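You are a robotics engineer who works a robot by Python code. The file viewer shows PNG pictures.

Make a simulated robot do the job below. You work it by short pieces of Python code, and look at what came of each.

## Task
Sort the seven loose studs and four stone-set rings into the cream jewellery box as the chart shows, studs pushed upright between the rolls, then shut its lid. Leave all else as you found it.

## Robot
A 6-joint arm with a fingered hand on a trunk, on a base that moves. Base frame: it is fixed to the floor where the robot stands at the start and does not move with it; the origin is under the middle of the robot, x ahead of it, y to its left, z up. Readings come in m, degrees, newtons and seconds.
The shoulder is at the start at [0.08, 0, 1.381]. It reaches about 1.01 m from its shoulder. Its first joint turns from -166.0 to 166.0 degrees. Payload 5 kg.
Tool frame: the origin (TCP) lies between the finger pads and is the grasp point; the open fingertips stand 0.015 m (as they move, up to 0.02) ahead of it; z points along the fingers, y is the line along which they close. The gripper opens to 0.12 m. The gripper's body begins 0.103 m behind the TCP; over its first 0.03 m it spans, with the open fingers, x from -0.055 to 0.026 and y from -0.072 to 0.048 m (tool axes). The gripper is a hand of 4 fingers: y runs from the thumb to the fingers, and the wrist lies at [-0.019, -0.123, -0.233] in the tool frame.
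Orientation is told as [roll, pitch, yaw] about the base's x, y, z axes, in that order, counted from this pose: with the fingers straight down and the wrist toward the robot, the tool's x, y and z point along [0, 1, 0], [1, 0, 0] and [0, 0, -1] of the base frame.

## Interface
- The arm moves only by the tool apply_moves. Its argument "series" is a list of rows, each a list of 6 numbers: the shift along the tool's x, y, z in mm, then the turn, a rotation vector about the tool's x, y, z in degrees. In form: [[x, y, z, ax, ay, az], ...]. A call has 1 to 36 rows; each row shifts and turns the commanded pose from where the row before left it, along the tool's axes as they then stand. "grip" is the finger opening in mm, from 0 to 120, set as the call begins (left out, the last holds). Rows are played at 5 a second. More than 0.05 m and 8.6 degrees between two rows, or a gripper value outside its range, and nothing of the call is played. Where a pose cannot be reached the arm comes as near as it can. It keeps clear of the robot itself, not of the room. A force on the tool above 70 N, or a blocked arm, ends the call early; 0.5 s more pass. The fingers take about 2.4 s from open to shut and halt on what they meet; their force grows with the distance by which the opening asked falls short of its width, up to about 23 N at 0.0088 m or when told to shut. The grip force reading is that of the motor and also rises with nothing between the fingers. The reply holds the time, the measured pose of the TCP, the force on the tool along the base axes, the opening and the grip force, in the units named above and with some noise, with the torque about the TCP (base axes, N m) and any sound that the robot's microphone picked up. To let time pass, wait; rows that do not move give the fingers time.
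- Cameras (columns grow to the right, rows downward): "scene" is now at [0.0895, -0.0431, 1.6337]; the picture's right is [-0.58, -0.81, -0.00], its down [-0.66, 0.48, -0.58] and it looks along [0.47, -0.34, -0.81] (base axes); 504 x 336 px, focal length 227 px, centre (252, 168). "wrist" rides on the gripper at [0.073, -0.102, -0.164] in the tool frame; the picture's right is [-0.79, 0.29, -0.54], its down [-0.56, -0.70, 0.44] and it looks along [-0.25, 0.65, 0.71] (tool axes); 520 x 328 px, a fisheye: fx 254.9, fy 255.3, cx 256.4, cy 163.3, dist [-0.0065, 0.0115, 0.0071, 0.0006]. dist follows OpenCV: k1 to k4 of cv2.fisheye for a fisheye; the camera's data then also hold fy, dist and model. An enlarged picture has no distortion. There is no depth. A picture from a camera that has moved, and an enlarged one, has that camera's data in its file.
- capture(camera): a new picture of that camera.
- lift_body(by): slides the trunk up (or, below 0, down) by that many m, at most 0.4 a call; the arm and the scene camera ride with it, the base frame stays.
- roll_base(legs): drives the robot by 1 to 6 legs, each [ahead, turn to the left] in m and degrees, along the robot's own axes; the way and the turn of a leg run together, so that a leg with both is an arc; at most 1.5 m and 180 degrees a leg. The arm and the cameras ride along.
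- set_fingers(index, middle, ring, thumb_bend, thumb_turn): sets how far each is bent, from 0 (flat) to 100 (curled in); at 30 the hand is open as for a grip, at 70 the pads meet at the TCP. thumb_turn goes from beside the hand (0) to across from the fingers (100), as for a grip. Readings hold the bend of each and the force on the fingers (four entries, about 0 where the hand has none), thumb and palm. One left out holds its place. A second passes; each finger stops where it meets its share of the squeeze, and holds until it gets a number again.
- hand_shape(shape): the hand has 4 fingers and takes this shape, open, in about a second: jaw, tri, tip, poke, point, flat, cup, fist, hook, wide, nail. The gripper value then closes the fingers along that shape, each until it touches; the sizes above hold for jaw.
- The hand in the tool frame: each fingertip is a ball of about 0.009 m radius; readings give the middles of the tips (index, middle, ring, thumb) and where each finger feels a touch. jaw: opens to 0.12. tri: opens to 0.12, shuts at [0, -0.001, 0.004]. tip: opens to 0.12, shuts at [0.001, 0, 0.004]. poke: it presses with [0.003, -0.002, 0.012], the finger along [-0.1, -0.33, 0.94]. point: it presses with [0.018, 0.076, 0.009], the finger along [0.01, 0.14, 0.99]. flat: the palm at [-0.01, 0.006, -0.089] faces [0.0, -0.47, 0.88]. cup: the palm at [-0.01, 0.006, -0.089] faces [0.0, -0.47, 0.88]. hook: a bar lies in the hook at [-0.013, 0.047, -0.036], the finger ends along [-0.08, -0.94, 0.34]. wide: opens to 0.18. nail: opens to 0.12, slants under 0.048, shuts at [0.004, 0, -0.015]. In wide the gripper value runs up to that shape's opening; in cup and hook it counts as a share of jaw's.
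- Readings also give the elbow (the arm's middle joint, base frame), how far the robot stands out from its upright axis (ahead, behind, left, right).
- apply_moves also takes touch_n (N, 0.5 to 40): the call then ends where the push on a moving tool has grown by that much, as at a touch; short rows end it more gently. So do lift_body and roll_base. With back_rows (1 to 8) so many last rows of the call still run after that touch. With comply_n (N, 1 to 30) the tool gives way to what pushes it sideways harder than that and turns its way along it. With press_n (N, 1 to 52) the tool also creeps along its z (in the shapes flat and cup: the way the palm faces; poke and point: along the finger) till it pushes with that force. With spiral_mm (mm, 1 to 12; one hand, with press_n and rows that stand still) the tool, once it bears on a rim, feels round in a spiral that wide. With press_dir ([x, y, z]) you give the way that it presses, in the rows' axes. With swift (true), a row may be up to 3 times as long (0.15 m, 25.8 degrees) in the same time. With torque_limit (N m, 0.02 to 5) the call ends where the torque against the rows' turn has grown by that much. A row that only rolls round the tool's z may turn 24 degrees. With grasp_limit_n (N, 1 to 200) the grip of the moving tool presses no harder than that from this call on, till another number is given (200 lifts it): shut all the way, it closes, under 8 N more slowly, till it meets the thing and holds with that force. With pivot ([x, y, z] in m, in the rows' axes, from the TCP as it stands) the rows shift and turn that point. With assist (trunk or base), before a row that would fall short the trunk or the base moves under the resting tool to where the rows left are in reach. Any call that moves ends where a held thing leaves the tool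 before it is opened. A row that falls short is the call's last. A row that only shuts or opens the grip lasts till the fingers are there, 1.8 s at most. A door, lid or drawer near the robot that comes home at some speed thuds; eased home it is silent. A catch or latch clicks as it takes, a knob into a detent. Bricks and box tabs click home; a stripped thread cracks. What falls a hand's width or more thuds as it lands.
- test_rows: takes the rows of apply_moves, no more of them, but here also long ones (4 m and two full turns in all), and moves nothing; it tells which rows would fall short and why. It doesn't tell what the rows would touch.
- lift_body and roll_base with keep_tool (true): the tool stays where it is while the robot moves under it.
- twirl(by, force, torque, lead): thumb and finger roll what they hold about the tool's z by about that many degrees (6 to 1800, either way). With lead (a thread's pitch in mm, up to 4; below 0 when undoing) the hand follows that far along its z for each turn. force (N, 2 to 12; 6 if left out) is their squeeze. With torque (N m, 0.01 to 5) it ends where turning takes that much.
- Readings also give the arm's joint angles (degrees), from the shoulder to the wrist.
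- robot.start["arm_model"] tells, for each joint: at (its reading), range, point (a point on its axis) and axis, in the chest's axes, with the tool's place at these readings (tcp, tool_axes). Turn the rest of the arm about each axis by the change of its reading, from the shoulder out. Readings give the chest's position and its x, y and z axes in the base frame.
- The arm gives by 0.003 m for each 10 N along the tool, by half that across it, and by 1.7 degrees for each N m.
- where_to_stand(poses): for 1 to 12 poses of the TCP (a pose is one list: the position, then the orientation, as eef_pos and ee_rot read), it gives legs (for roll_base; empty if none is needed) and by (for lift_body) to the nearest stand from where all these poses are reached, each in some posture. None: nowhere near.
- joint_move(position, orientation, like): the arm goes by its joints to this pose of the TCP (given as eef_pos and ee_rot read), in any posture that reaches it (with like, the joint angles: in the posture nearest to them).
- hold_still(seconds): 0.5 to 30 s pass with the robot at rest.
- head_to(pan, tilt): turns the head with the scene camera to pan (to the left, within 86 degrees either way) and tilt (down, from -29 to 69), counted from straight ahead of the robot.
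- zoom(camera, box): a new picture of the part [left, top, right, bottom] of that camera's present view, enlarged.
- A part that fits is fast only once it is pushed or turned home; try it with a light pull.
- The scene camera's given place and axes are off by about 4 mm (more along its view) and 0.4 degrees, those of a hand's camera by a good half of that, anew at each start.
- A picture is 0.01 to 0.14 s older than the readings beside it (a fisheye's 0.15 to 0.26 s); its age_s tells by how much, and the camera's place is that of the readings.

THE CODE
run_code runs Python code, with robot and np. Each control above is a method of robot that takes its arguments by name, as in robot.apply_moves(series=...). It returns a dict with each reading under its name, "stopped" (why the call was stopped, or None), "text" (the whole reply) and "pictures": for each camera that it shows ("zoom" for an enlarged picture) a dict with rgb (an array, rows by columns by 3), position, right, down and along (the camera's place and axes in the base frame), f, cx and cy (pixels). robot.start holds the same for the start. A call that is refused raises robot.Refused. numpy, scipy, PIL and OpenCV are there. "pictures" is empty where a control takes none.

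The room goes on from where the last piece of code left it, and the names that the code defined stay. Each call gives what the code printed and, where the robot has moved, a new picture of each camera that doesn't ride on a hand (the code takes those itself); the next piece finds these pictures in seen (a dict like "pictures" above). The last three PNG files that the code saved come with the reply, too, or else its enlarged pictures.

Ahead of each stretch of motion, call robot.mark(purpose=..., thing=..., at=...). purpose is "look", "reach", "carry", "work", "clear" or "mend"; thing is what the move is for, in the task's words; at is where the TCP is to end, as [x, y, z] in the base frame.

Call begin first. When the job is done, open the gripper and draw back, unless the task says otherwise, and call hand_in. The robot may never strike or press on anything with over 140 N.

Request:
begin()

```text
The code runs in /workdir/runs/start0.
clock: 0.0
eef_pos: [0.147, -0.5767, 0.9723]
ee_rot: [0.0, -0.1, 0.1]
ft_force: [-0.1, -0.3, 0.4]
wrist_torque: [0.03, -0.01, -0.05]
opening: 0.1196
finger_force: 0.1
shape: jaw
bend: [30.0, 30.0, 30.0, 30.0, 97.0]
finger forces: [0.1, 0.0, 0.1, 0.0, 0.0, 0.0]
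fingertips: [[0.0077, 0.0683, 0.0039], [-0.0137, 0.0693, 0.0049], [-0.0357, 0.0694, -0.0003], [0.0003, -0.0687, 0.0021]]
joint angles: [95.3, 37.7, 0.0, 79.9, 41.2, -114.8, -76.4]
elbow: [0.0565, -0.2774, 1.0821]
trunk travel left (down, up): [-0.66, 0.18]
robot x, y, heading: [0.0023, 0.0034, 0.1]
stands out: [0.296, 0.296, 0.338, 0.647]
chest position: [-0.0004, -0.0009, 1.3808]
chest axes: [[1.0, 0.0, 0.0], [0.0, 1.0, 0.0002], [0.0, -0.0002, 1.0]]
head pan, tilt: [-35.7, 54.5]
at 0 s; pictures: scene
```

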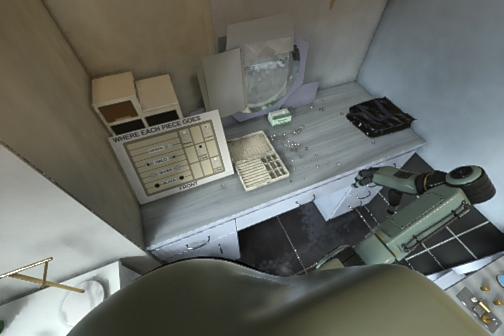

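```python
from PIL import Image
import json
print({k:v for k,v in robot.start.items() if k not in('pictures',)})
def save(p,name): Image.fromarray(p['rgb']).save(name)
r=robot.zoom(camera='scene',box=[100,100,240,210]); save(r['pictures']['zoom'],'chart.png')
print(r['pictures']['zoom']['rgb'].shape)
r=robot.zoom(camera='scene',box=[215,120,305,200]); save(r['pictures']['zoom'],'box.png')
r=robot.zoom(camera='scene',box=[260,95,370,185]); save(r['pictures']['zoom'],'loose.png')
```

```text
{'stopped': None, 'text': 'clock: 0.0\neef_pos: [0.147, -0.5767, 0.9723]\nee_rot: [0.0, -0.1, 0.1]\nft_force: [-0.1, -0.3, 0.4]\nwrist_torque: [0.03, -0.01, -0.05]\nopening: 0.1196\nfinger_force: 0.1\nshape: jaw\nbend: [30.0, 30.0, 30.0, 30.0, 97.0]\nfinger forces: [0.1, 0.0, 0.1, 0.0, 0.0, 0.0]\nfingertips: [[0.0077, 0.0683, 0.0039], [-0.0137, 0.0693, 0.0049], [-0.0357, 0.0694, -0.0003], [0.0003, -0.0687, 0.0021]]\njoint angles: [95.3, 37.7, 0.0, 79.9, 41.2, -114.8, -76.4]\nelbow: [0.0565, -0.2774, 1.0821]\ntrunk travel left (down, up): [-0.66, 0.18]\nrobot x, y, heading: [0.0023, 0.0034, 0.1]\nstands out: [0.296, 0.296, 0.338, 0.647]\nchest position: [-0.0004, -0.0009, 1.3808]\nchest axes: [[1.0, 0.0, 0.0], [0.0, 1.0, 0.0002], [0.0, -0.0002, 1.0]]\nhead pan, tilt: [-35.7, 54.5]', 'clock': 0.0, 'eef_pos': [0.147, -0.5767, 0.9723], 'ee_rot': [0.0, -0.1, 0.1], 'ft_force': [-0.1, -0.3, 0.4], 'wrist_torque': [0.03, -0.01, -0.05], 'opening': 0.1196, 'finger_force': 0.1, 'shape': 'jaw', 'bend': [30.0, 30.0, 30.0, 30.0, 97.0], 'finger forces': [0.1, 0.0, 0.1, 0.0, 0.0, 0.0], 'fingertips': [[0.0077, 0.0683, 0.0039], [-0.0137, 0.0693, 0.0049], [-0.0357, 0.0694, -0.0003], [0.0003, -0.0687, 0.0021]], 'joint angles': [95.3, 37.7, 0.0, 79.9, 41.2, -114.8, -76.4], 'elbow': [0.0565, -0.2774, 1.0821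], 'trunk travel left (down, up)': [-0.66, 0.18], 'robot x, y, heading': [0.0023, 0.0034, 0.1], 'stands out': [0.296, 0.296, 0.338, 0.647], 'chest position': [-0.0004, -0.0009, 1.3808], 'chest axes': [[1.0, 0.0, 0.0], [0.0, 1.0, 0.0002], [0.0, -0.0002, 1.0]], 'head pan, tilt': [-35.7, 54.5], 'arm_model': {'at': [95.26, 37.69, 0.0, 79.88, 41.25, -114.75, -76.43], 'range': [[-164.0, 164.0], [-66.0, 124.0], [0.0, 0.0], [2.0, 147.0], [-164.0, 164.0], [-115.0, 115.0], [-172.0, 172.0]], 'point': [[0.08, 0.0003, 0.1051], [0.08, 0.0003, 0.0001], [0.0731, -0.0741, -0.0966], [0.0544, -0.2781, -0.2984], [0.0439, -0.392, -0.2823], [0.0251, -0.596, -0.1753], [0.0672, -0.596, -0.2313]], 'axis': [[0.0, -0.0002, -1.0], [-0.9958, 0.0917, 0.0], [0.0, 0.0, 0.0], [-0.9958, 0.0917, 0.0], [-0.0813, -0.8826, 0.463], [-0.7766, -0.2351, -0.5844], [0.6013, -0.0001, -0.799]], 'slides': [False, False, False, False, False, False, False], 'tcp': [0.1479, -0.5766, -0.4084], 'tool_axes': [[-0.0003, 1.0, -0.0003], [1.0, 0.0003, -0.0006], [-0.0006, -0.0003, -1.0]]}}
(336, 504, 3)
at 0 s; pictures: chart.png, box.png, loose.png
```

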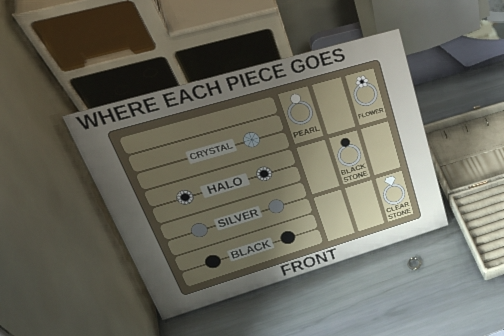

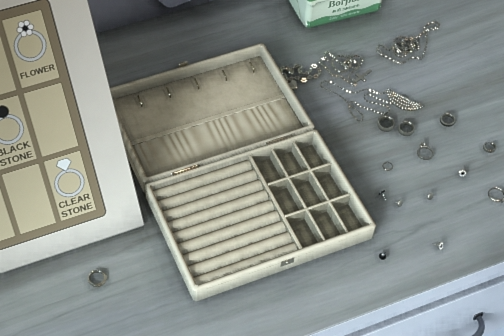

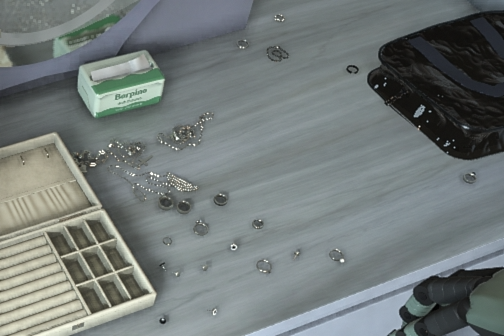

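```python
def z(cam,box,name,scale=2):
    r=robot.zoom(camera=cam,box=box); p=r['pictures']['zoom']
    im=Image.fromarray(p['rgb']); im=im.resize((im.width*scale,im.height*scale),Image.BICUBIC); im.save(name); return p
p1=z('scene',[280,145,352,193],'a.png')
p2=z('scene',[125,115,221,179],'b.png')
p3=z('scene',[222,132,306,196],'c.png')
print({k:v for k,v in p1.items() if k!='rgb'})
print({k:v for k,v in robot.start['pictures']['scene'].items() if k!='rgb'})
```

```text
{'position': array([ 0.0895, -0.0431,  1.6337]), 'right': array([-5.832e-01, -8.123e-01, -2.000e-04]), 'down': array([-0.6617,  0.4752, -0.58  ]), 'along': array([ 0.4712, -0.3382, -0.8146]), 'f': 1587.9, 'cx': -196.0, 'cy': 161.0, 'age_s': 0.031}
{'position': array([ 0.0895, -0.0431,  1.6337]), 'right': array([-5.832e-01, -8.123e-01, -2.000e-04]), 'down': array([-0.6617,  0.4752, -0.58  ]), 'along': array([ 0.4712, -0.3382, -0.8146]), 'f': 226.8, 'cx': 252.0, 'cy': 168.0, 'age_s': 0.031}
at 0 s; pictures: a.png, b.png, c.png
```

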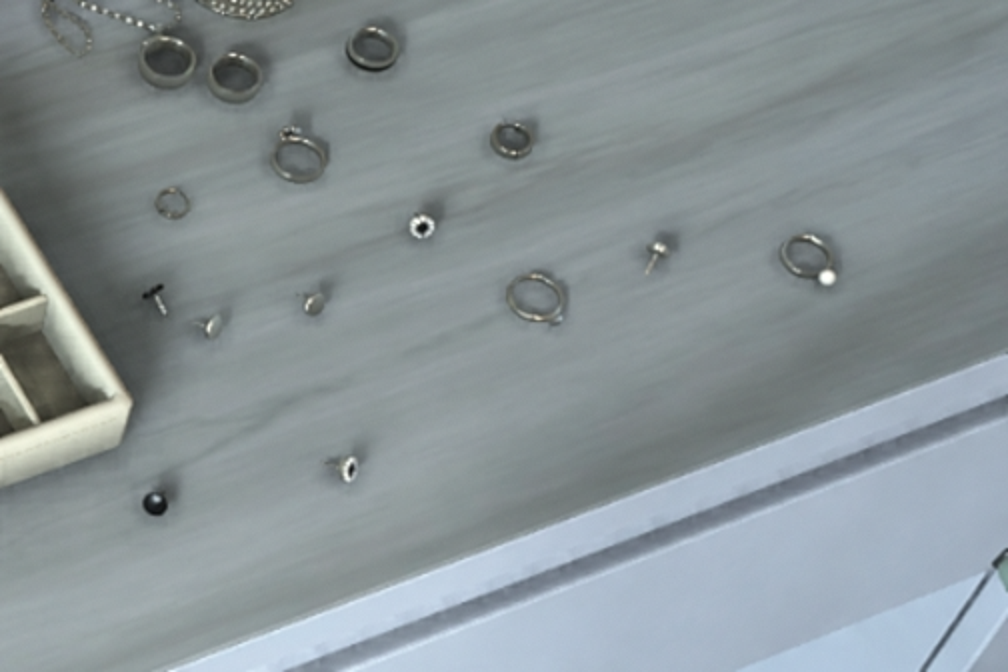

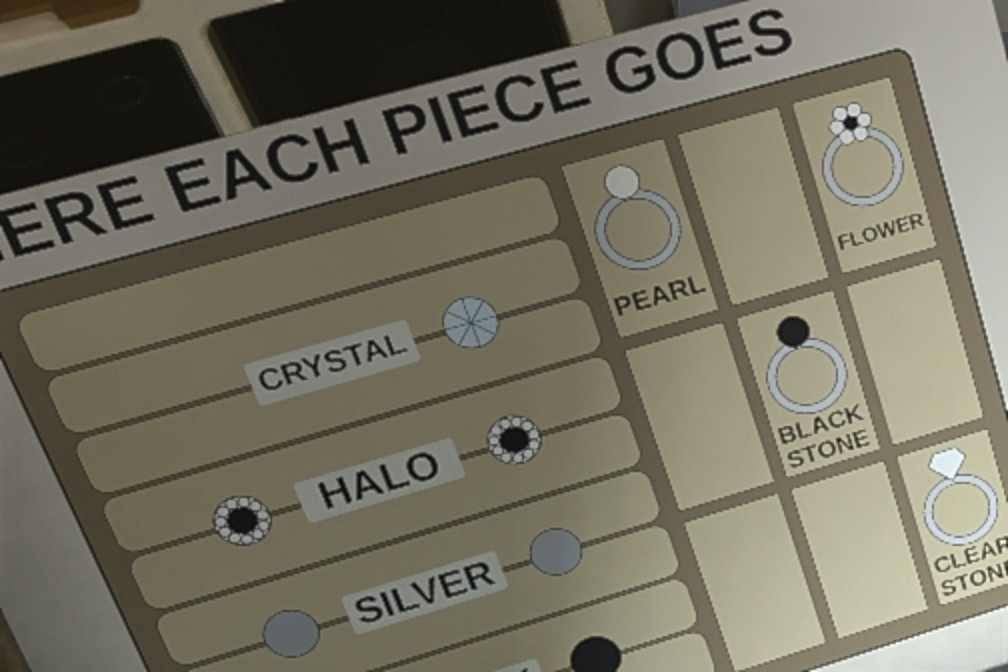

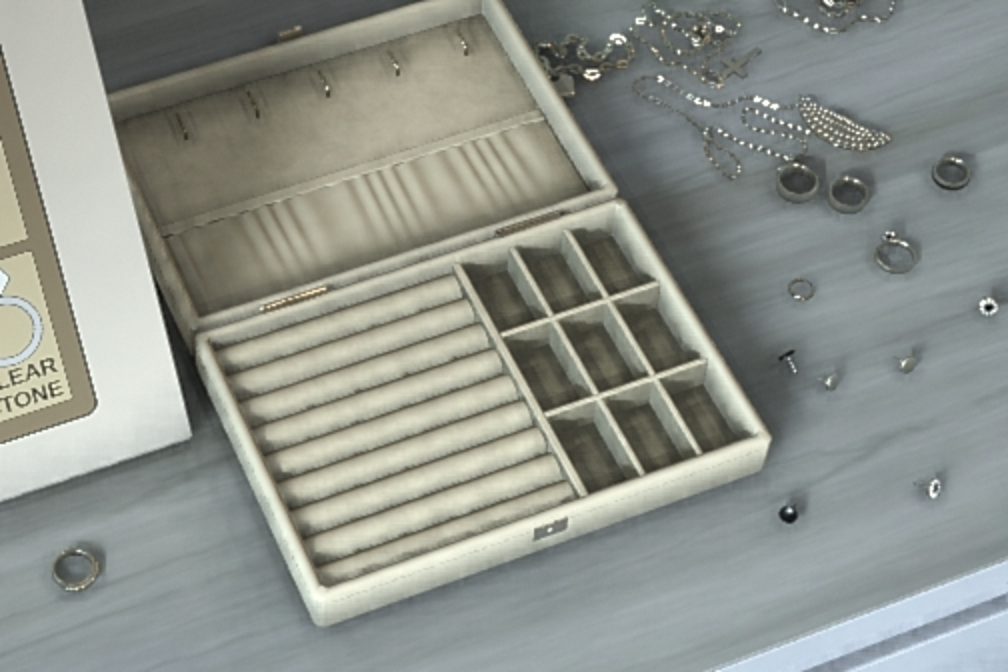

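```python
def zs(cam,boxes,name,cols=2):
    ims=[];ps=[]
    for b in boxes:
        p=robot.zoom(camera=cam,box=list(b))['pictures']['zoom']; ps.append(p); ims.append(Image.fromarray(p['rgb']))
    w=max(i.width for i in ims);h=max(i.height for i in ims)
    rows=(len(ims)+cols-1)//cols
    M=Image.new('RGB',(w*cols,h*rows))
    for k,i in enumerate(ims): M.paste(i,((k%cols)*w,(k//cols)*h))
    M.save(name); return ps
def bx(u,v,w=24): return [u-w/2,v-w/3,u+w/2,v+w/3]
ps=zs('scene',[bx(228,186),bx(362.5,142),bx(316,108,36),bx(337,114),bx(301,156),bx(318,166)],'a.png')
p2=z('scene',[120,120,240,200],'b.png')
```

```text
at 0 s; pictures: a.png, b.png
```

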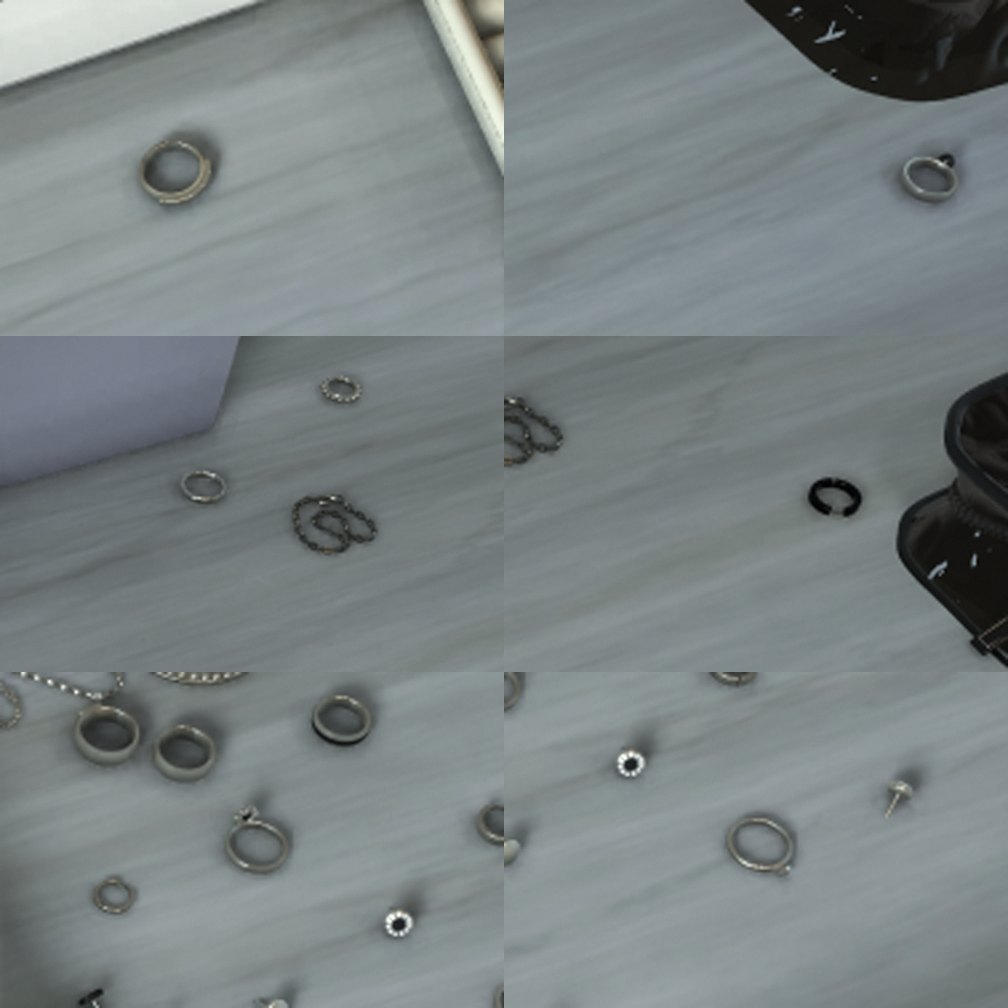

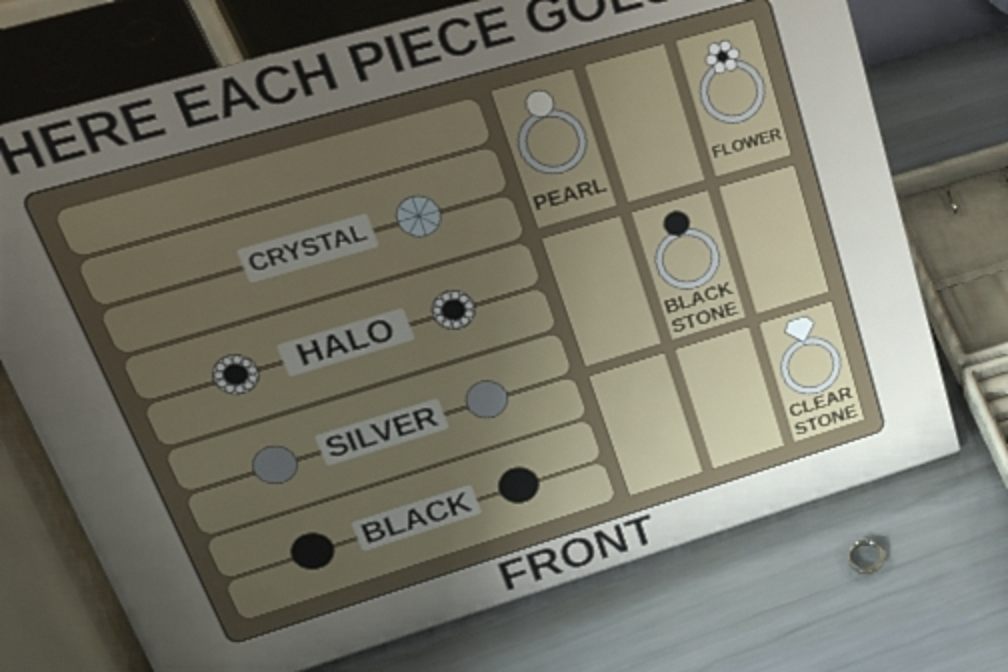

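```python
r=robot.capture(camera='wrist'); pw=r['pictures']['wrist']
print({k:v for k,v in pw.items() if k!='rgb'})
Image.fromarray(pw['rgb']).resize((1040,656),Image.BICUBIC).save('a.png')
r=robot.capture(camera='scene'); ps0=r['pictures']['scene']
Image.fromarray(ps0['rgb']).resize((1512,1008),Image.BICUBIC).save('b.png')
```

```text
{'position': array([ 0.0473, -0.5035,  1.1364]), 'right': array([ 0.2887, -0.7902,  0.5408]), 'down': array([-0.7013, -0.559 , -0.4424]), 'along': array([ 0.6517, -0.2515, -0.7154]), 'f': 254.9, 'cx': 256.4, 'cy': 163.3, 'fy': 255.3, 'dist': array([-0.0065,  0.0115,  0.0071,  0.0006]), 'model': 'fisheye', 'age_s': 0.196}
at 0 s; pictures: a.png, b.png
```

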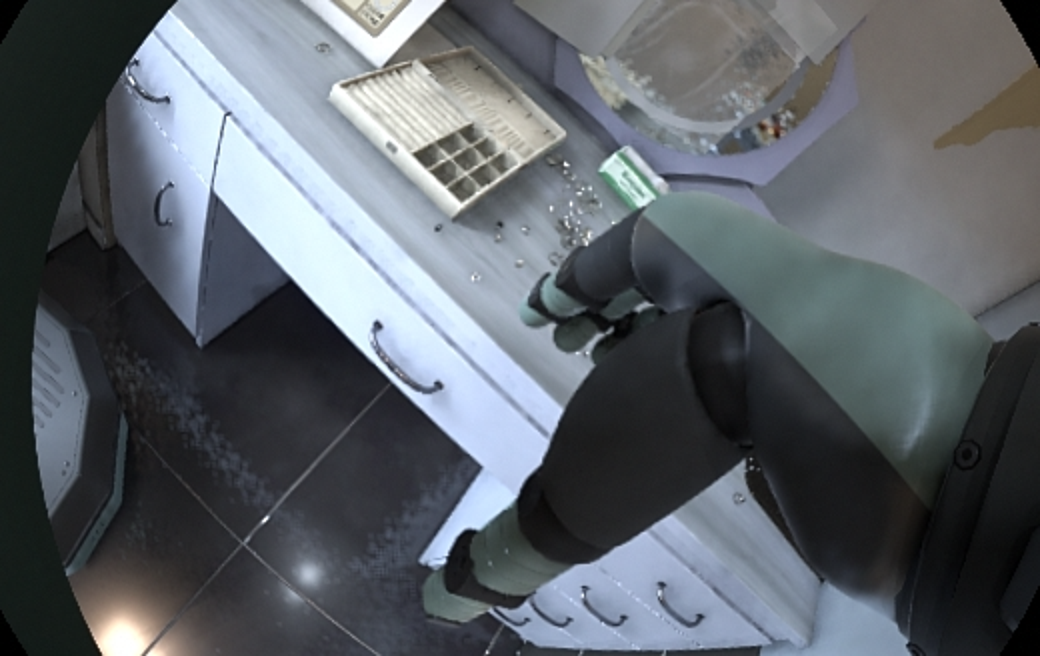

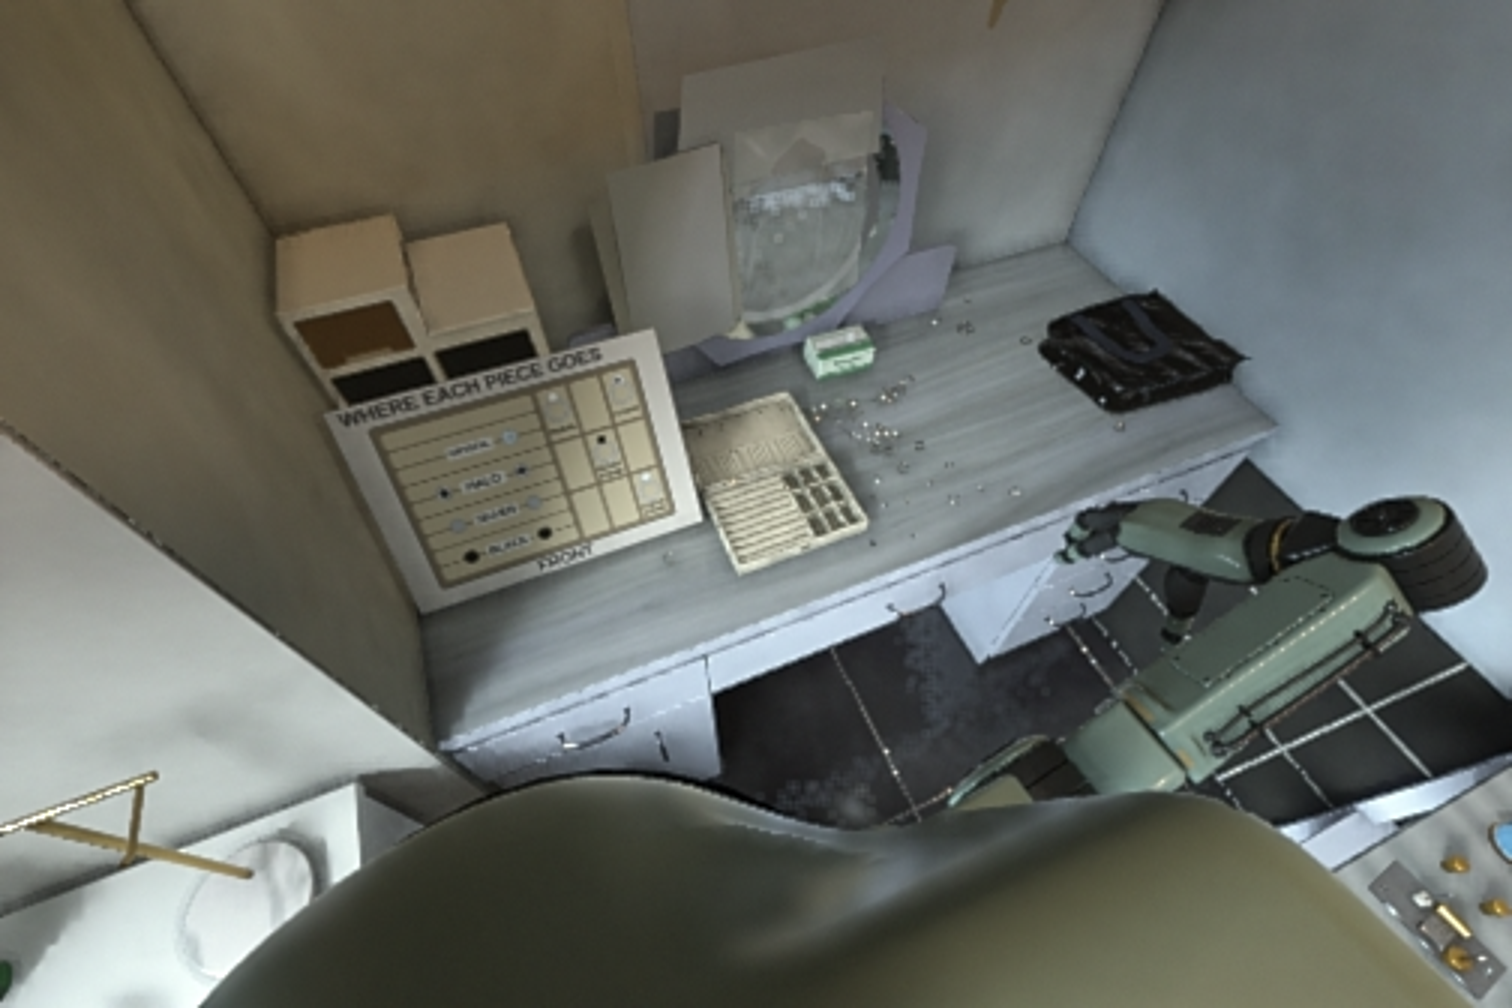

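```python
pw1=z('wrist',[200,90,296,154],'a.png')
pw2=z('wrist',[155,15,295,115],'b.png')
print({k:v for k,v in pw1.items() if k!='rgb'},pw1['rgb'].shape)
print({k:v for k,v in pw2.items() if k!='rgb'},pw2['rgb'].shape)
```

```text
{'position': array([ 0.0473, -0.5035,  1.1364]), 'right': array([ 0.2887, -0.7902,  0.5408]), 'down': array([-0.7013, -0.559 , -0.4424]), 'along': array([ 0.6517, -0.2515, -0.7154]), 'f': 1323.8, 'cx': 306.2, 'cy': 483.0, 'age_s': 0.196} (520, 520, 3)
{'position': array([ 0.0473, -0.5035,  1.1364]), 'right': array([ 0.2887, -0.7902,  0.5408]), 'down': array([-0.7013, -0.559 , -0.4424]), 'along': array([ 0.6517, -0.2515, -0.7154]), 'f': 797.1, 'cx': 382.0, 'cy': 615.7, 'age_s': 0.196} (520, 520, 3)
at 0 s; pictures: a.png, b.png
```

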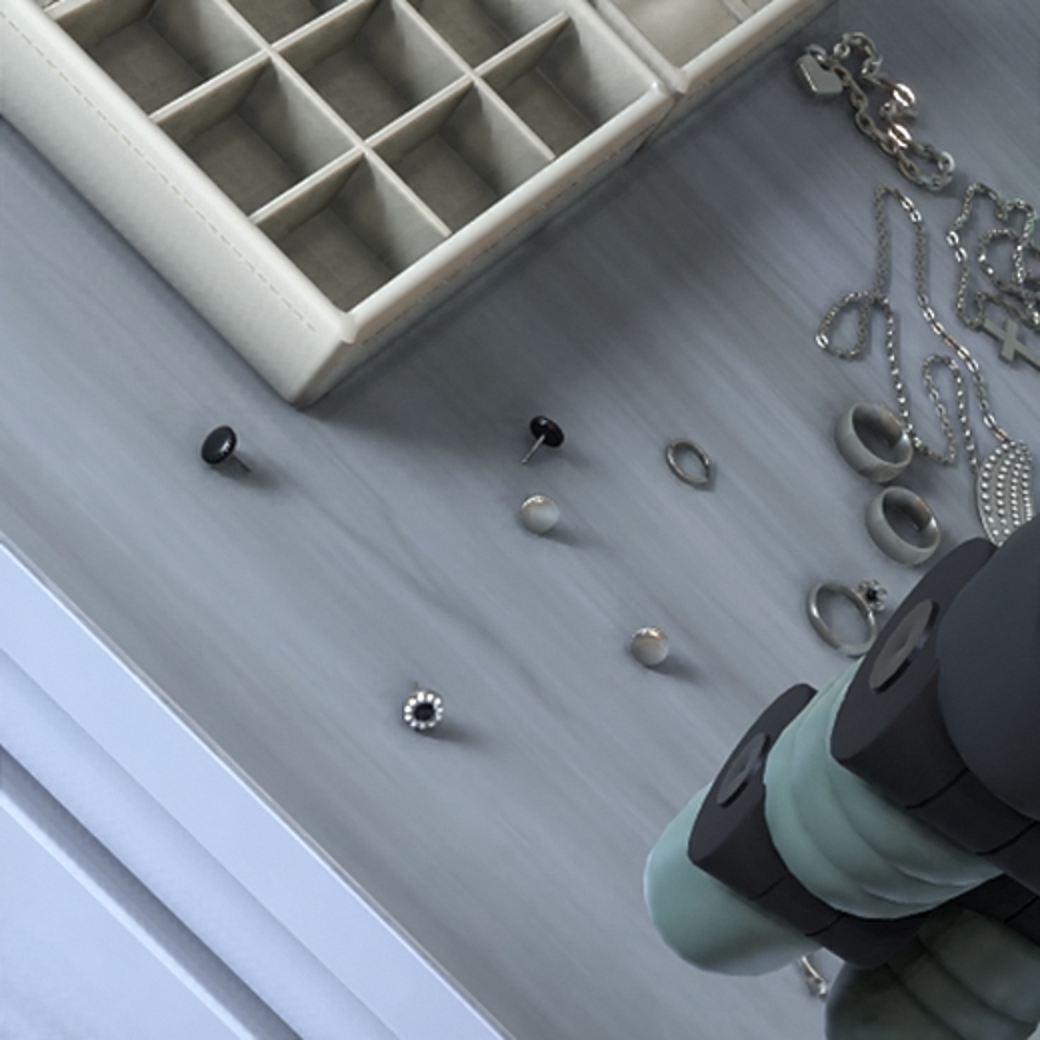

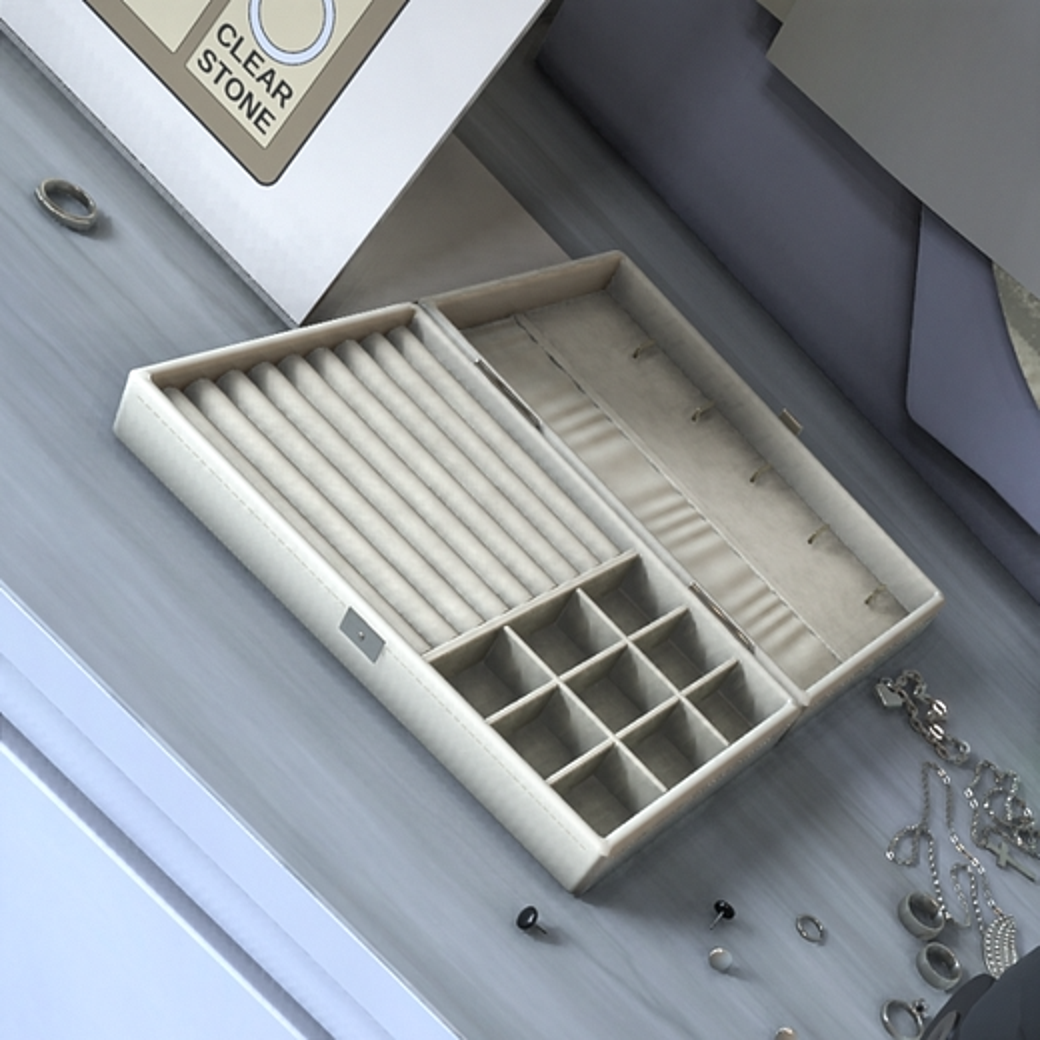

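```python
def ray(p,u,v,s=1):
    # u,v in displayed picture scaled by s (pixel-edge coordinates)
    u=u/s; v=v/s
    d=p['right']*(u-p['cx'])/p['f']+p['down']*(v-p['cy'])/p['f']+p['along']
    return np.array(p['position']),d/np.linalg.norm(d)
def tri(*rays):
    A=np.zeros((3,3));b=np.zeros(3)
    for o,d in rays:
        M=np.eye(3)-np.outer(d,d);A+=M;b+=M@o
    X=np.linalg.solve(A,b)
    return X,[float(np.linalg.norm((np.eye(3)-np.outer(d,d))@(X-o))) for o,d in rays]
def onz(r,zz):
    o,d=r; return o+d*(zz-o[2])/d[2]
def proj(p,X,s=1):
    d=np.array(X)-p['position']; zc=d@p['along']
    return np.array([p['cx']+p['f']*(d@p['right'])/zc,p['cy']+p['f']*(d@p['down'])/zc])*s
np.set_printoptions(precision=4,suppress=True,linewidth=160)
S1=p1;S3=p3
for n,a,b in [('blackA',(155,503),(220,445)),('blackB',(153,292),(546,431)),('silverA',(213,326),(539,514)),('silverB',(314,303),(650,646)),('haloA',(349,469),(423,710)),('hoop',(172,203),(689,463)),('ring1',(167,62),(874,442)),('flower',(299,159),(843,617))]:
    print(n,*tri(ray(S1,*a,2),ray(pw1,*b,2)))
for n,a,b in [('FRtop',(768,438),(606,852)),('FLtop',(318,597),(135,374)),('BRtop',(620,201),(797,706)),('BLtop',(198,338),(415,303)),('x1',(608,299),(677,694)),('x2',(553,317),(627,640)),('x3',(597,398),(558,680)),('x4',(654,379),(615,737)),('lock',(550,529),(361,635)),('leftring',(76,568),(66,204)),('FLbot',(323,626),(114,430)),('FRbot',(760,470),(577,893)),('latch',(290,32),(792,421))]:
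    print(n,*tri(ray(S3,*a,2),ray(pw2,*b,2)))
```

```text
blackA [ 0.4362 -0.5125  0.7617] [0.005676049490551014, 0.00567604949055104]
blackB [ 0.4993 -0.5679  0.7633] [0.005904623568357261, 0.005904623568357251]
silverA [ 0.4772 -0.5754  0.7623] [0.005750077558182414, 0.005750077558182715]
silverB [ 0.464  -0.6096  0.7628] [0.005913639270748705, 0.005913639270748743]
haloA [ 0.4086 -0.5728  0.7625] [0.005947041080673813, 0.005947041080673919]
hoop [ 0.5257 -0.601   0.7599] [0.005980037476906548, 0.005980037476906688]
ring1 [ 0.5727 -0.64    0.7632] [0.0058546402969149505, 0.005854640296915193]
flower [ 0.5129 -0.6489  0.7622] [0.005977776392009397, 0.005977776392009371]
FRtop [ 0.4623 -0.5207  0.7821] [0.005917423571075642, 0.005917423571075642]
FLtop [ 0.5113 -0.3161  0.7812] [0.005039885777446609, 0.005039885777446655]
BRtop [ 0.6015 -0.5517  0.7836] [0.005664056027386598, 0.005664056027386959]
BLtop [ 0.6511 -0.3493  0.7826] [0.005790323659850677, 0.005790323659850833]
x1 [ 0.5614 -0.5118  0.781 ] [0.004992013080708714, 0.004992013080708668]
x2 [ 0.5684 -0.4858  0.7806] [0.005312325897896299, 0.0053123258978962536]
x3 [ 0.5232 -0.4749  0.7799] [0.0059512117590990775, 0.0059512117590989335]
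x4 [ 0.5161 -0.5016  0.7808] [0.006211751059277413, 0.006211751059277414]
lock [ 0.4844 -0.4178  0.7745] [0.005248677034764766, 0.005248677034764741]
leftring [ 0.5926 -0.2461  0.7605] [0.004036743448187875, 0.004036743448187959]
FLbot [ 0.5088 -0.3163  0.7602] [0.004858352022659927, 0.004858352022659888]
FRbot [ 0.4626 -0.5206  0.7585] [0.007014564821566181, 0.007014564821565941]
latch [ 0.7771 -0.4863  0.786 ] [0.005115303738697, 0.005115303738696739]
at 0 s; pictures: none, as the robot has not moved
```

```python
ZT=0.757
for n,a in [('desk FL',(440,748)),('desk FR',(1277,428)),('desk BR',(1068,243)),('chart BL',(421,612)),('chart BR',(701,521)),('blackring',(1120,427)),('pearl',(1016,491)),('bag',(1108,411)),('bag2',(1040,345)),('soap',(820,378))]:
    print(n,onz(ray(ps0,*a,3),ZT))
for n,a in [('ped R',(985,662)),('ped L',(718,778)),('base',(1050,740)),('floor',(1250,458)),('cab',(1280,828)),('cab',(1500,765))]:
    print(n,onz(ray(ps0,*a,3),0.0))
for n,a in [('counter',(1332,875)),('counter',(1511,775)),('sink',(360,785)),('sink',(0,918))]:
    print(n,onz(ray(ps0,*a,3),0.8))
st={'blackA':((155,503),None),'blackB':((153,292),(165,316)),'silverA':((213,326),(192,322)),'silverB':((314,303),(296,294)),'haloA':((349,469),(325,463)),'haloB':((422,226),None),'crystal':((659,249),(646,274))}
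for n,(h,t) in st.items():
    H=onz(ray(S1,*h,2),ZT+0.005)
    if t: 
        T=onz(ray(S1,*t,2),ZT); d=T-H; print(n,H,d,np.degrees(np.arctan2(d[1],d[0])))
    else: print(n,H)
for n,h,t in [('blackA',(220,445),(250,471)),('blackB',(546,431),(524,463)),('haloA',(423,710),(415,682))]:
    H=onz(ray(pw1,*h,2),ZT+0.005);T=onz(ray(pw1,*t,2),ZT); d=T-H; print(n,H,d,np.degrees(np.arctan2(d[1],d[0])))
for n,a in [('flower',(299,159)),('clear',(536,297)),('pearl',(807,257))]: print(n,onz(ray(S1,*a,2),ZT+0.001))
```

```text
desk FL [0.5223 0.1365 0.757 ]
desk FR [ 0.2047 -1.2276  0.757 ]
desk BR [ 0.7669 -1.3651  0.757 ]
chart BL [0.7213 0.0896 0.757 ]
chart BR [ 0.6201 -0.3187  0.757 ]
blackring [ 0.3635 -1.0105  0.757 ]
pearl [ 0.3742 -0.7606  0.757 ]
bag [ 0.3994 -1.0247  0.757 ]
bag2 [ 0.5831 -1.0607  0.757 ]
soap [ 0.7575 -0.6662  0.757 ]
ped R [ 0.2982 -0.9057  0.    ]
ped L [ 0.4594 -0.2013  0.    ]
base [ 0.0729 -0.8864  0.    ]
floor [ 0.2844 -2.0656  0.    ]
cab [-0.3493 -1.1475  0.    ]
cab [-0.5725 -1.6876  0.    ]
counter [-0.1931 -0.6083  0.8   ]
counter [-0.2608 -0.8804  0.8   ]
sink [0.5145 0.2186 0.8   ]
sink [0.6013 0.5665 0.8   ]
blackA [ 0.432  -0.5069  0.762 ]
blackB [ 0.496  -0.5625  0.762 ] [-0.0076  0.0004 -0.005 ] 177.01558629149199
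silverA [ 0.4736 -0.5695  0.762 ] [ 0.0076  0.0016 -0.005 ] 12.193483041906646
silverB [ 0.4608 -0.6036  0.762 ] [ 0.0085 -0.0008 -0.005 ] -5.598347025024511
haloA [ 0.4049 -0.567   0.762 ] [ 0.0081  0.0018 -0.005 ] 12.31832526173481
haloB [ 0.4632 -0.6563  0.762 ]
crystal [ 0.4087 -0.7153  0.762 ] [-0.0031  0.0077 -0.005 ] 111.75548845759891
blackA [ 0.442  -0.5164  0.762 ] [ 0.0043 -0.008  -0.005 ] -61.39985195770366
blackB [ 0.5075 -0.573   0.762 ] [-0.0073  0.     -0.005 ] 179.77982763852856
haloA [ 0.4151 -0.5777  0.762 ] [ 0.01    0.0031 -0.005 ] 17.357823176109363
flower [ 0.5115 -0.6448  0.758 ]
clear [ 0.4203 -0.6693  0.758 ]
pearl [ 0.3781 -0.7571  0.758 ]
at 0 s; pictures: none, as the robot has not moved
```

```python
p=z('scene',[372,230,504,336],'a.png')
print(robot.where_to_stand(poses=[[0.3635,-1.0105,0.76,0,0,-70]])['text'])
print(robot.where_to_stand(poses=[[0.3635,-1.0105,0.76,0,0,-70],[0.57,-0.49,0.8,0,0,-13],[0.77,-0.48,0.78,0,0,-13],[0.55,-0.35,0.78,0,0,-100],[0.55,-0.35,0.78,0,0,77]])['text'])
```

```text
legs: [[0.0, -71.6], [0.4743, 0.0], [0.0, 71.6]]
by: 0.0
legs: None
by: None
at 0 s; pictures: scene, a.png
```

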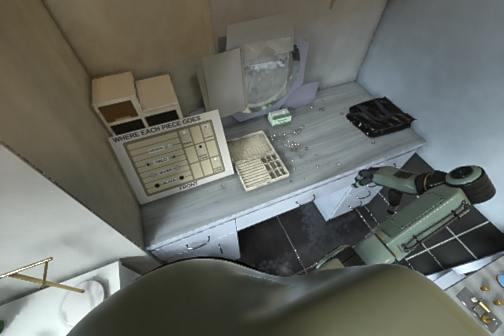

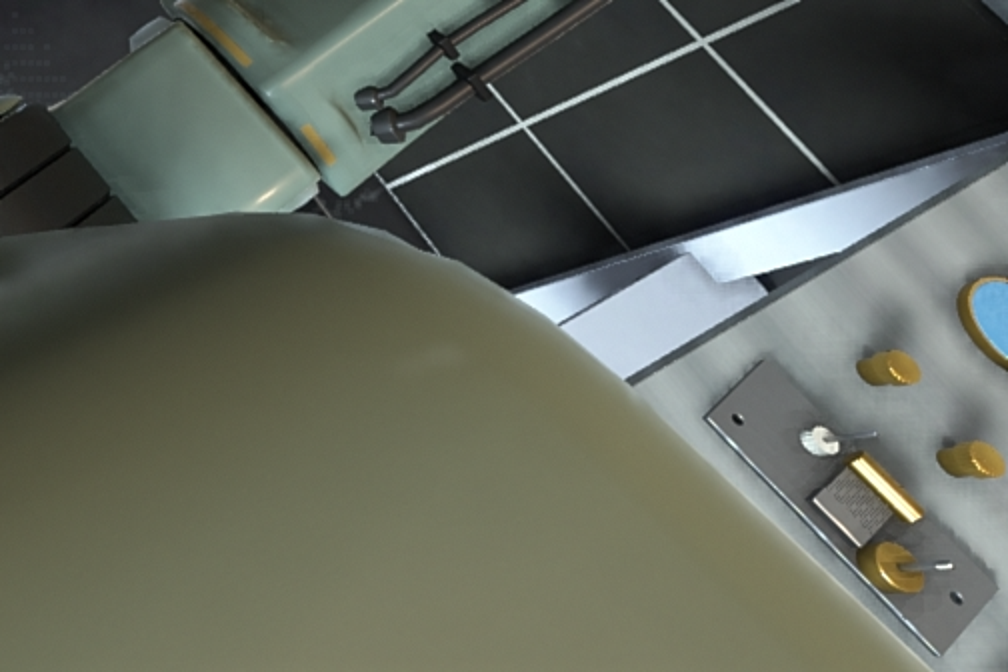

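```python
pside0=p
robot.mark(purpose='look',thing='free floor between the desk and the side table',at=[0.147,-0.577,0.972])
r=robot.head_to(pan=-86,tilt=55)
ps1=robot.capture(camera='scene')['pictures']['scene']
Image.fromarray(ps1['rgb']).resize((1512,1008),Image.BICUBIC).save('b.png')
print({k:v for k,v in ps1.items() if k!='rgb'})
```

```text
{'position': array([ 0.0351, -0.0729,  1.633 ]), 'right': array([-0.9975, -0.0707,  0.    ]), 'down': array([-0.0579,  0.8179, -0.5724]), 'along': array([ 0.0405, -0.571 , -0.82  ]), 'f': 226.8, 'cx': 252.0, 'cy': 168.0, 'age_s': 0.015}
at 2 s; pictures: scene, b.png
```

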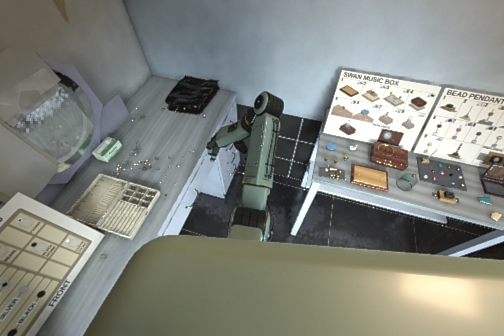

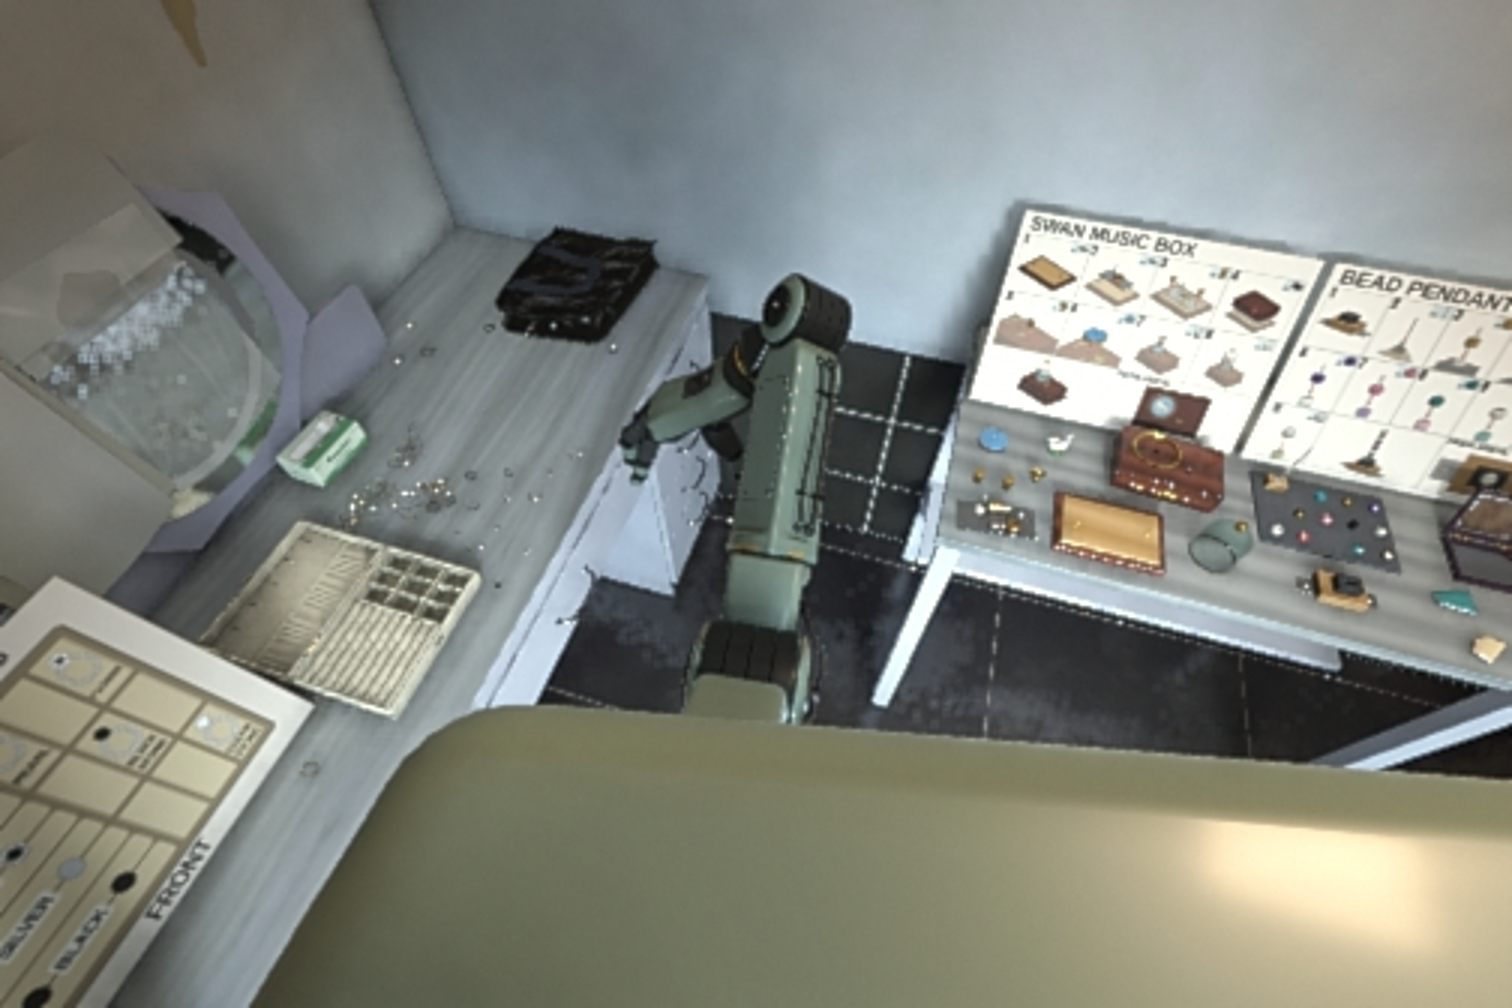

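```python
print('foot',onz(ray(ps1,880,706,3),0),'ped',onz(ray(ps1,671,594,3),0))
for zz in (0.7,0.75,0.8): print(onz(ray(ps1,943,540,3),zz),onz(ray(ps1,1511,668,3),zz))
from scipy.spatial.transform import Rotation as Rot
from scipy.optimize import least_squares
AM=robot.start['arm_model']
R0=np.array([[0,1,0],[1,0,0],[0,0,-1.]]).T
def rpy2R(e): return Rot.from_euler('xyz',e,degrees=True).as_matrix()@R0
def R2rpy(R): return Rot.from_matrix(R@R0.T).as_euler('xyz',degrees=True)
JI=[0,1,3,4,5,6]
AX=np.array(AM['axis']);PT=np.array(AM['point']);Q0=np.array(AM['at']);RG=np.array(AM['range'])
TCP0=np.array(AM['tcp']);TA0=np.array(AM['tool_axes']).T
def fk(q,full=False):
    R=np.eye(3);t=np.zeros(3);pts=[]
    for j in JI:
        pts.append(R@PT[j]+t)
        Rj=Rot.from_rotvec(AX[j]/np.linalg.norm(AX[j])*np.radians(q[j]-Q0[j])).as_matrix()
        tj=PT[j]-Rj@PT[j]
        t=R@tj+t;R=R@Rj
    if full: return R@TCP0+t,R@TA0,pts
    return R@TCP0+t,R@TA0
print(fk(Q0,True))
print(fk([0,0,0,0,0,0,0],True))
print(fk([0,90,0,0,0,0,0],True))
print(fk([0,0,0,90,0,0,0],True))
```

```text
foot [-0.2263 -0.6355  0.    ] ped [ 0.3222 -0.9006  0.    ]
[-0.2246 -0.6733  0.7   ] [-1.0171 -0.5134  0.7   ]
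[-0.2107 -0.6411  0.75  ] [-0.9607 -0.4898  0.75  ]
[-0.1968 -0.6089  0.8   ] [-0.9043 -0.4662  0.8   ]
(array([ 0.1479, -0.5766, -0.4084]), array([[-0.0003,  1.    , -0.0006],
       [ 1.    ,  0.0003, -0.0003],
       [-0.0003, -0.0006, -1.    ]]), [array([0.08  , 0.0003, 0.1051]), array([0.08  , 0.0003, 0.0001]), array([ 0.0544, -0.2781, -0.2984]), array([ 0.0439, -0.392 , -0.2823]), array([ 0.0251, -0.596 , -0.1753]), array([ 0.0672, -0.596 , -0.2313])])
(array([ 0.0379,  0.0195, -1.0071]), array([[ 0.0001,  0.7986, -0.6019],
       [ 1.    , -0.0002, -0.    ],
       [-0.0001, -0.6019, -0.7986]]), [array([0.08  , 0.0003, 0.1051]), array([0.08  , 0.0003, 0.0001]), array([ 0.1186,  0.0002, -0.407 ]), array([ 0.0799,  0.0002, -0.5159]), array([ 0.0799,  0.0001, -0.747 ]), array([ 0.0799,  0.0001, -0.8171])])
(array([ 1.0872,  0.0197, -0.042 ]), array([[-0.0001,  0.6019,  0.7986],
       [ 1.    ,  0.0001, -0.    ],
       [-0.0001,  0.7986, -0.6019]]), [array([0.08  , 0.0003, 0.1051]), array([0.08  , 0.0003, 0.0001]), array([0.4871, 0.0003, 0.0388]), array([0.596 , 0.0003, 0.0001]), array([0.8271, 0.0003, 0.0001]), array([0.8972, 0.0002, 0.    ])])
(array([ 0.7187,  0.0196, -0.4878]), array([[-0.0001,  0.6019,  0.7986],
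       [ 1.    ,  0.0001, -0.    ],
       [-0.0001,  0.7986, -0.6019]]), [array([0.08  , 0.0003, 0.1051]), array([0.08  , 0.0003, 0.0001]), array([ 0.1186,  0.0002, -0.407 ]), array([ 0.2275,  0.0002, -0.4457]), array([ 0.4586,  0.0002, -0.4457]), array([ 0.5287,  0.0001, -0.4458])])
at 2 s; pictures: none, as the robot has not moved
```

```python
robot.mark(purpose='reach',thing='pearl ring',at=[0.378,-0.757,0.76])
r=robot.hand_shape(shape='nail'); print(r['text'])
pw=robot.capture(camera='wrist')['pictures']['wrist']
Image.fromarray(pw['rgb']).resize((1040,656),Image.BICUBIC).save('a.png')
p=z('scene',[195,100,285,190],'b.png')
```

```text
clock: 2.5
eef_pos: [0.1469, -0.5767, 0.9724]
ee_rot: [0.0, -0.1, 0.1]
ft_force: [-0.7, -0.8, -0.7]
wrist_torque: [-0.01, 0.0, 0.01]
opening: 0.1158
finger_force: 0.0
shape: nail
bend: [32.0, 90.0, 94.0, 30.0, 97.0]
finger forces: [0.1, 0.0, 0.1, 0.0, 0.1, 0.0]
fingertips: [[0.0012, 0.0625, 0.0054], [-0.0118, -0.0027, -0.0498], [-0.0333, -0.0082, -0.0627], [-0.0001, -0.0696, 0.0018]]
joint angles: [95.3, 37.7, 0.0, 79.9, 41.3, -114.7, -76.4]
elbow: [0.0565, -0.2774, 1.0821]
trunk travel left (down, up): [-0.66, 0.18]
robot x, y, heading: [0.0023, 0.0034, 0.1]
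stands out: [0.296, 0.296, 0.338, 0.647]
chest position: [-0.0005, -0.0009, 1.3808]
chest axes: [[1.0, 0.0, 0.0], [0.0, 1.0, 0.0002], [0.0, -0.0002, 1.0]]
head pan, tilt: [-86.0, 55.1]
at 2 s; pictures: scene, a.png, b.png
```

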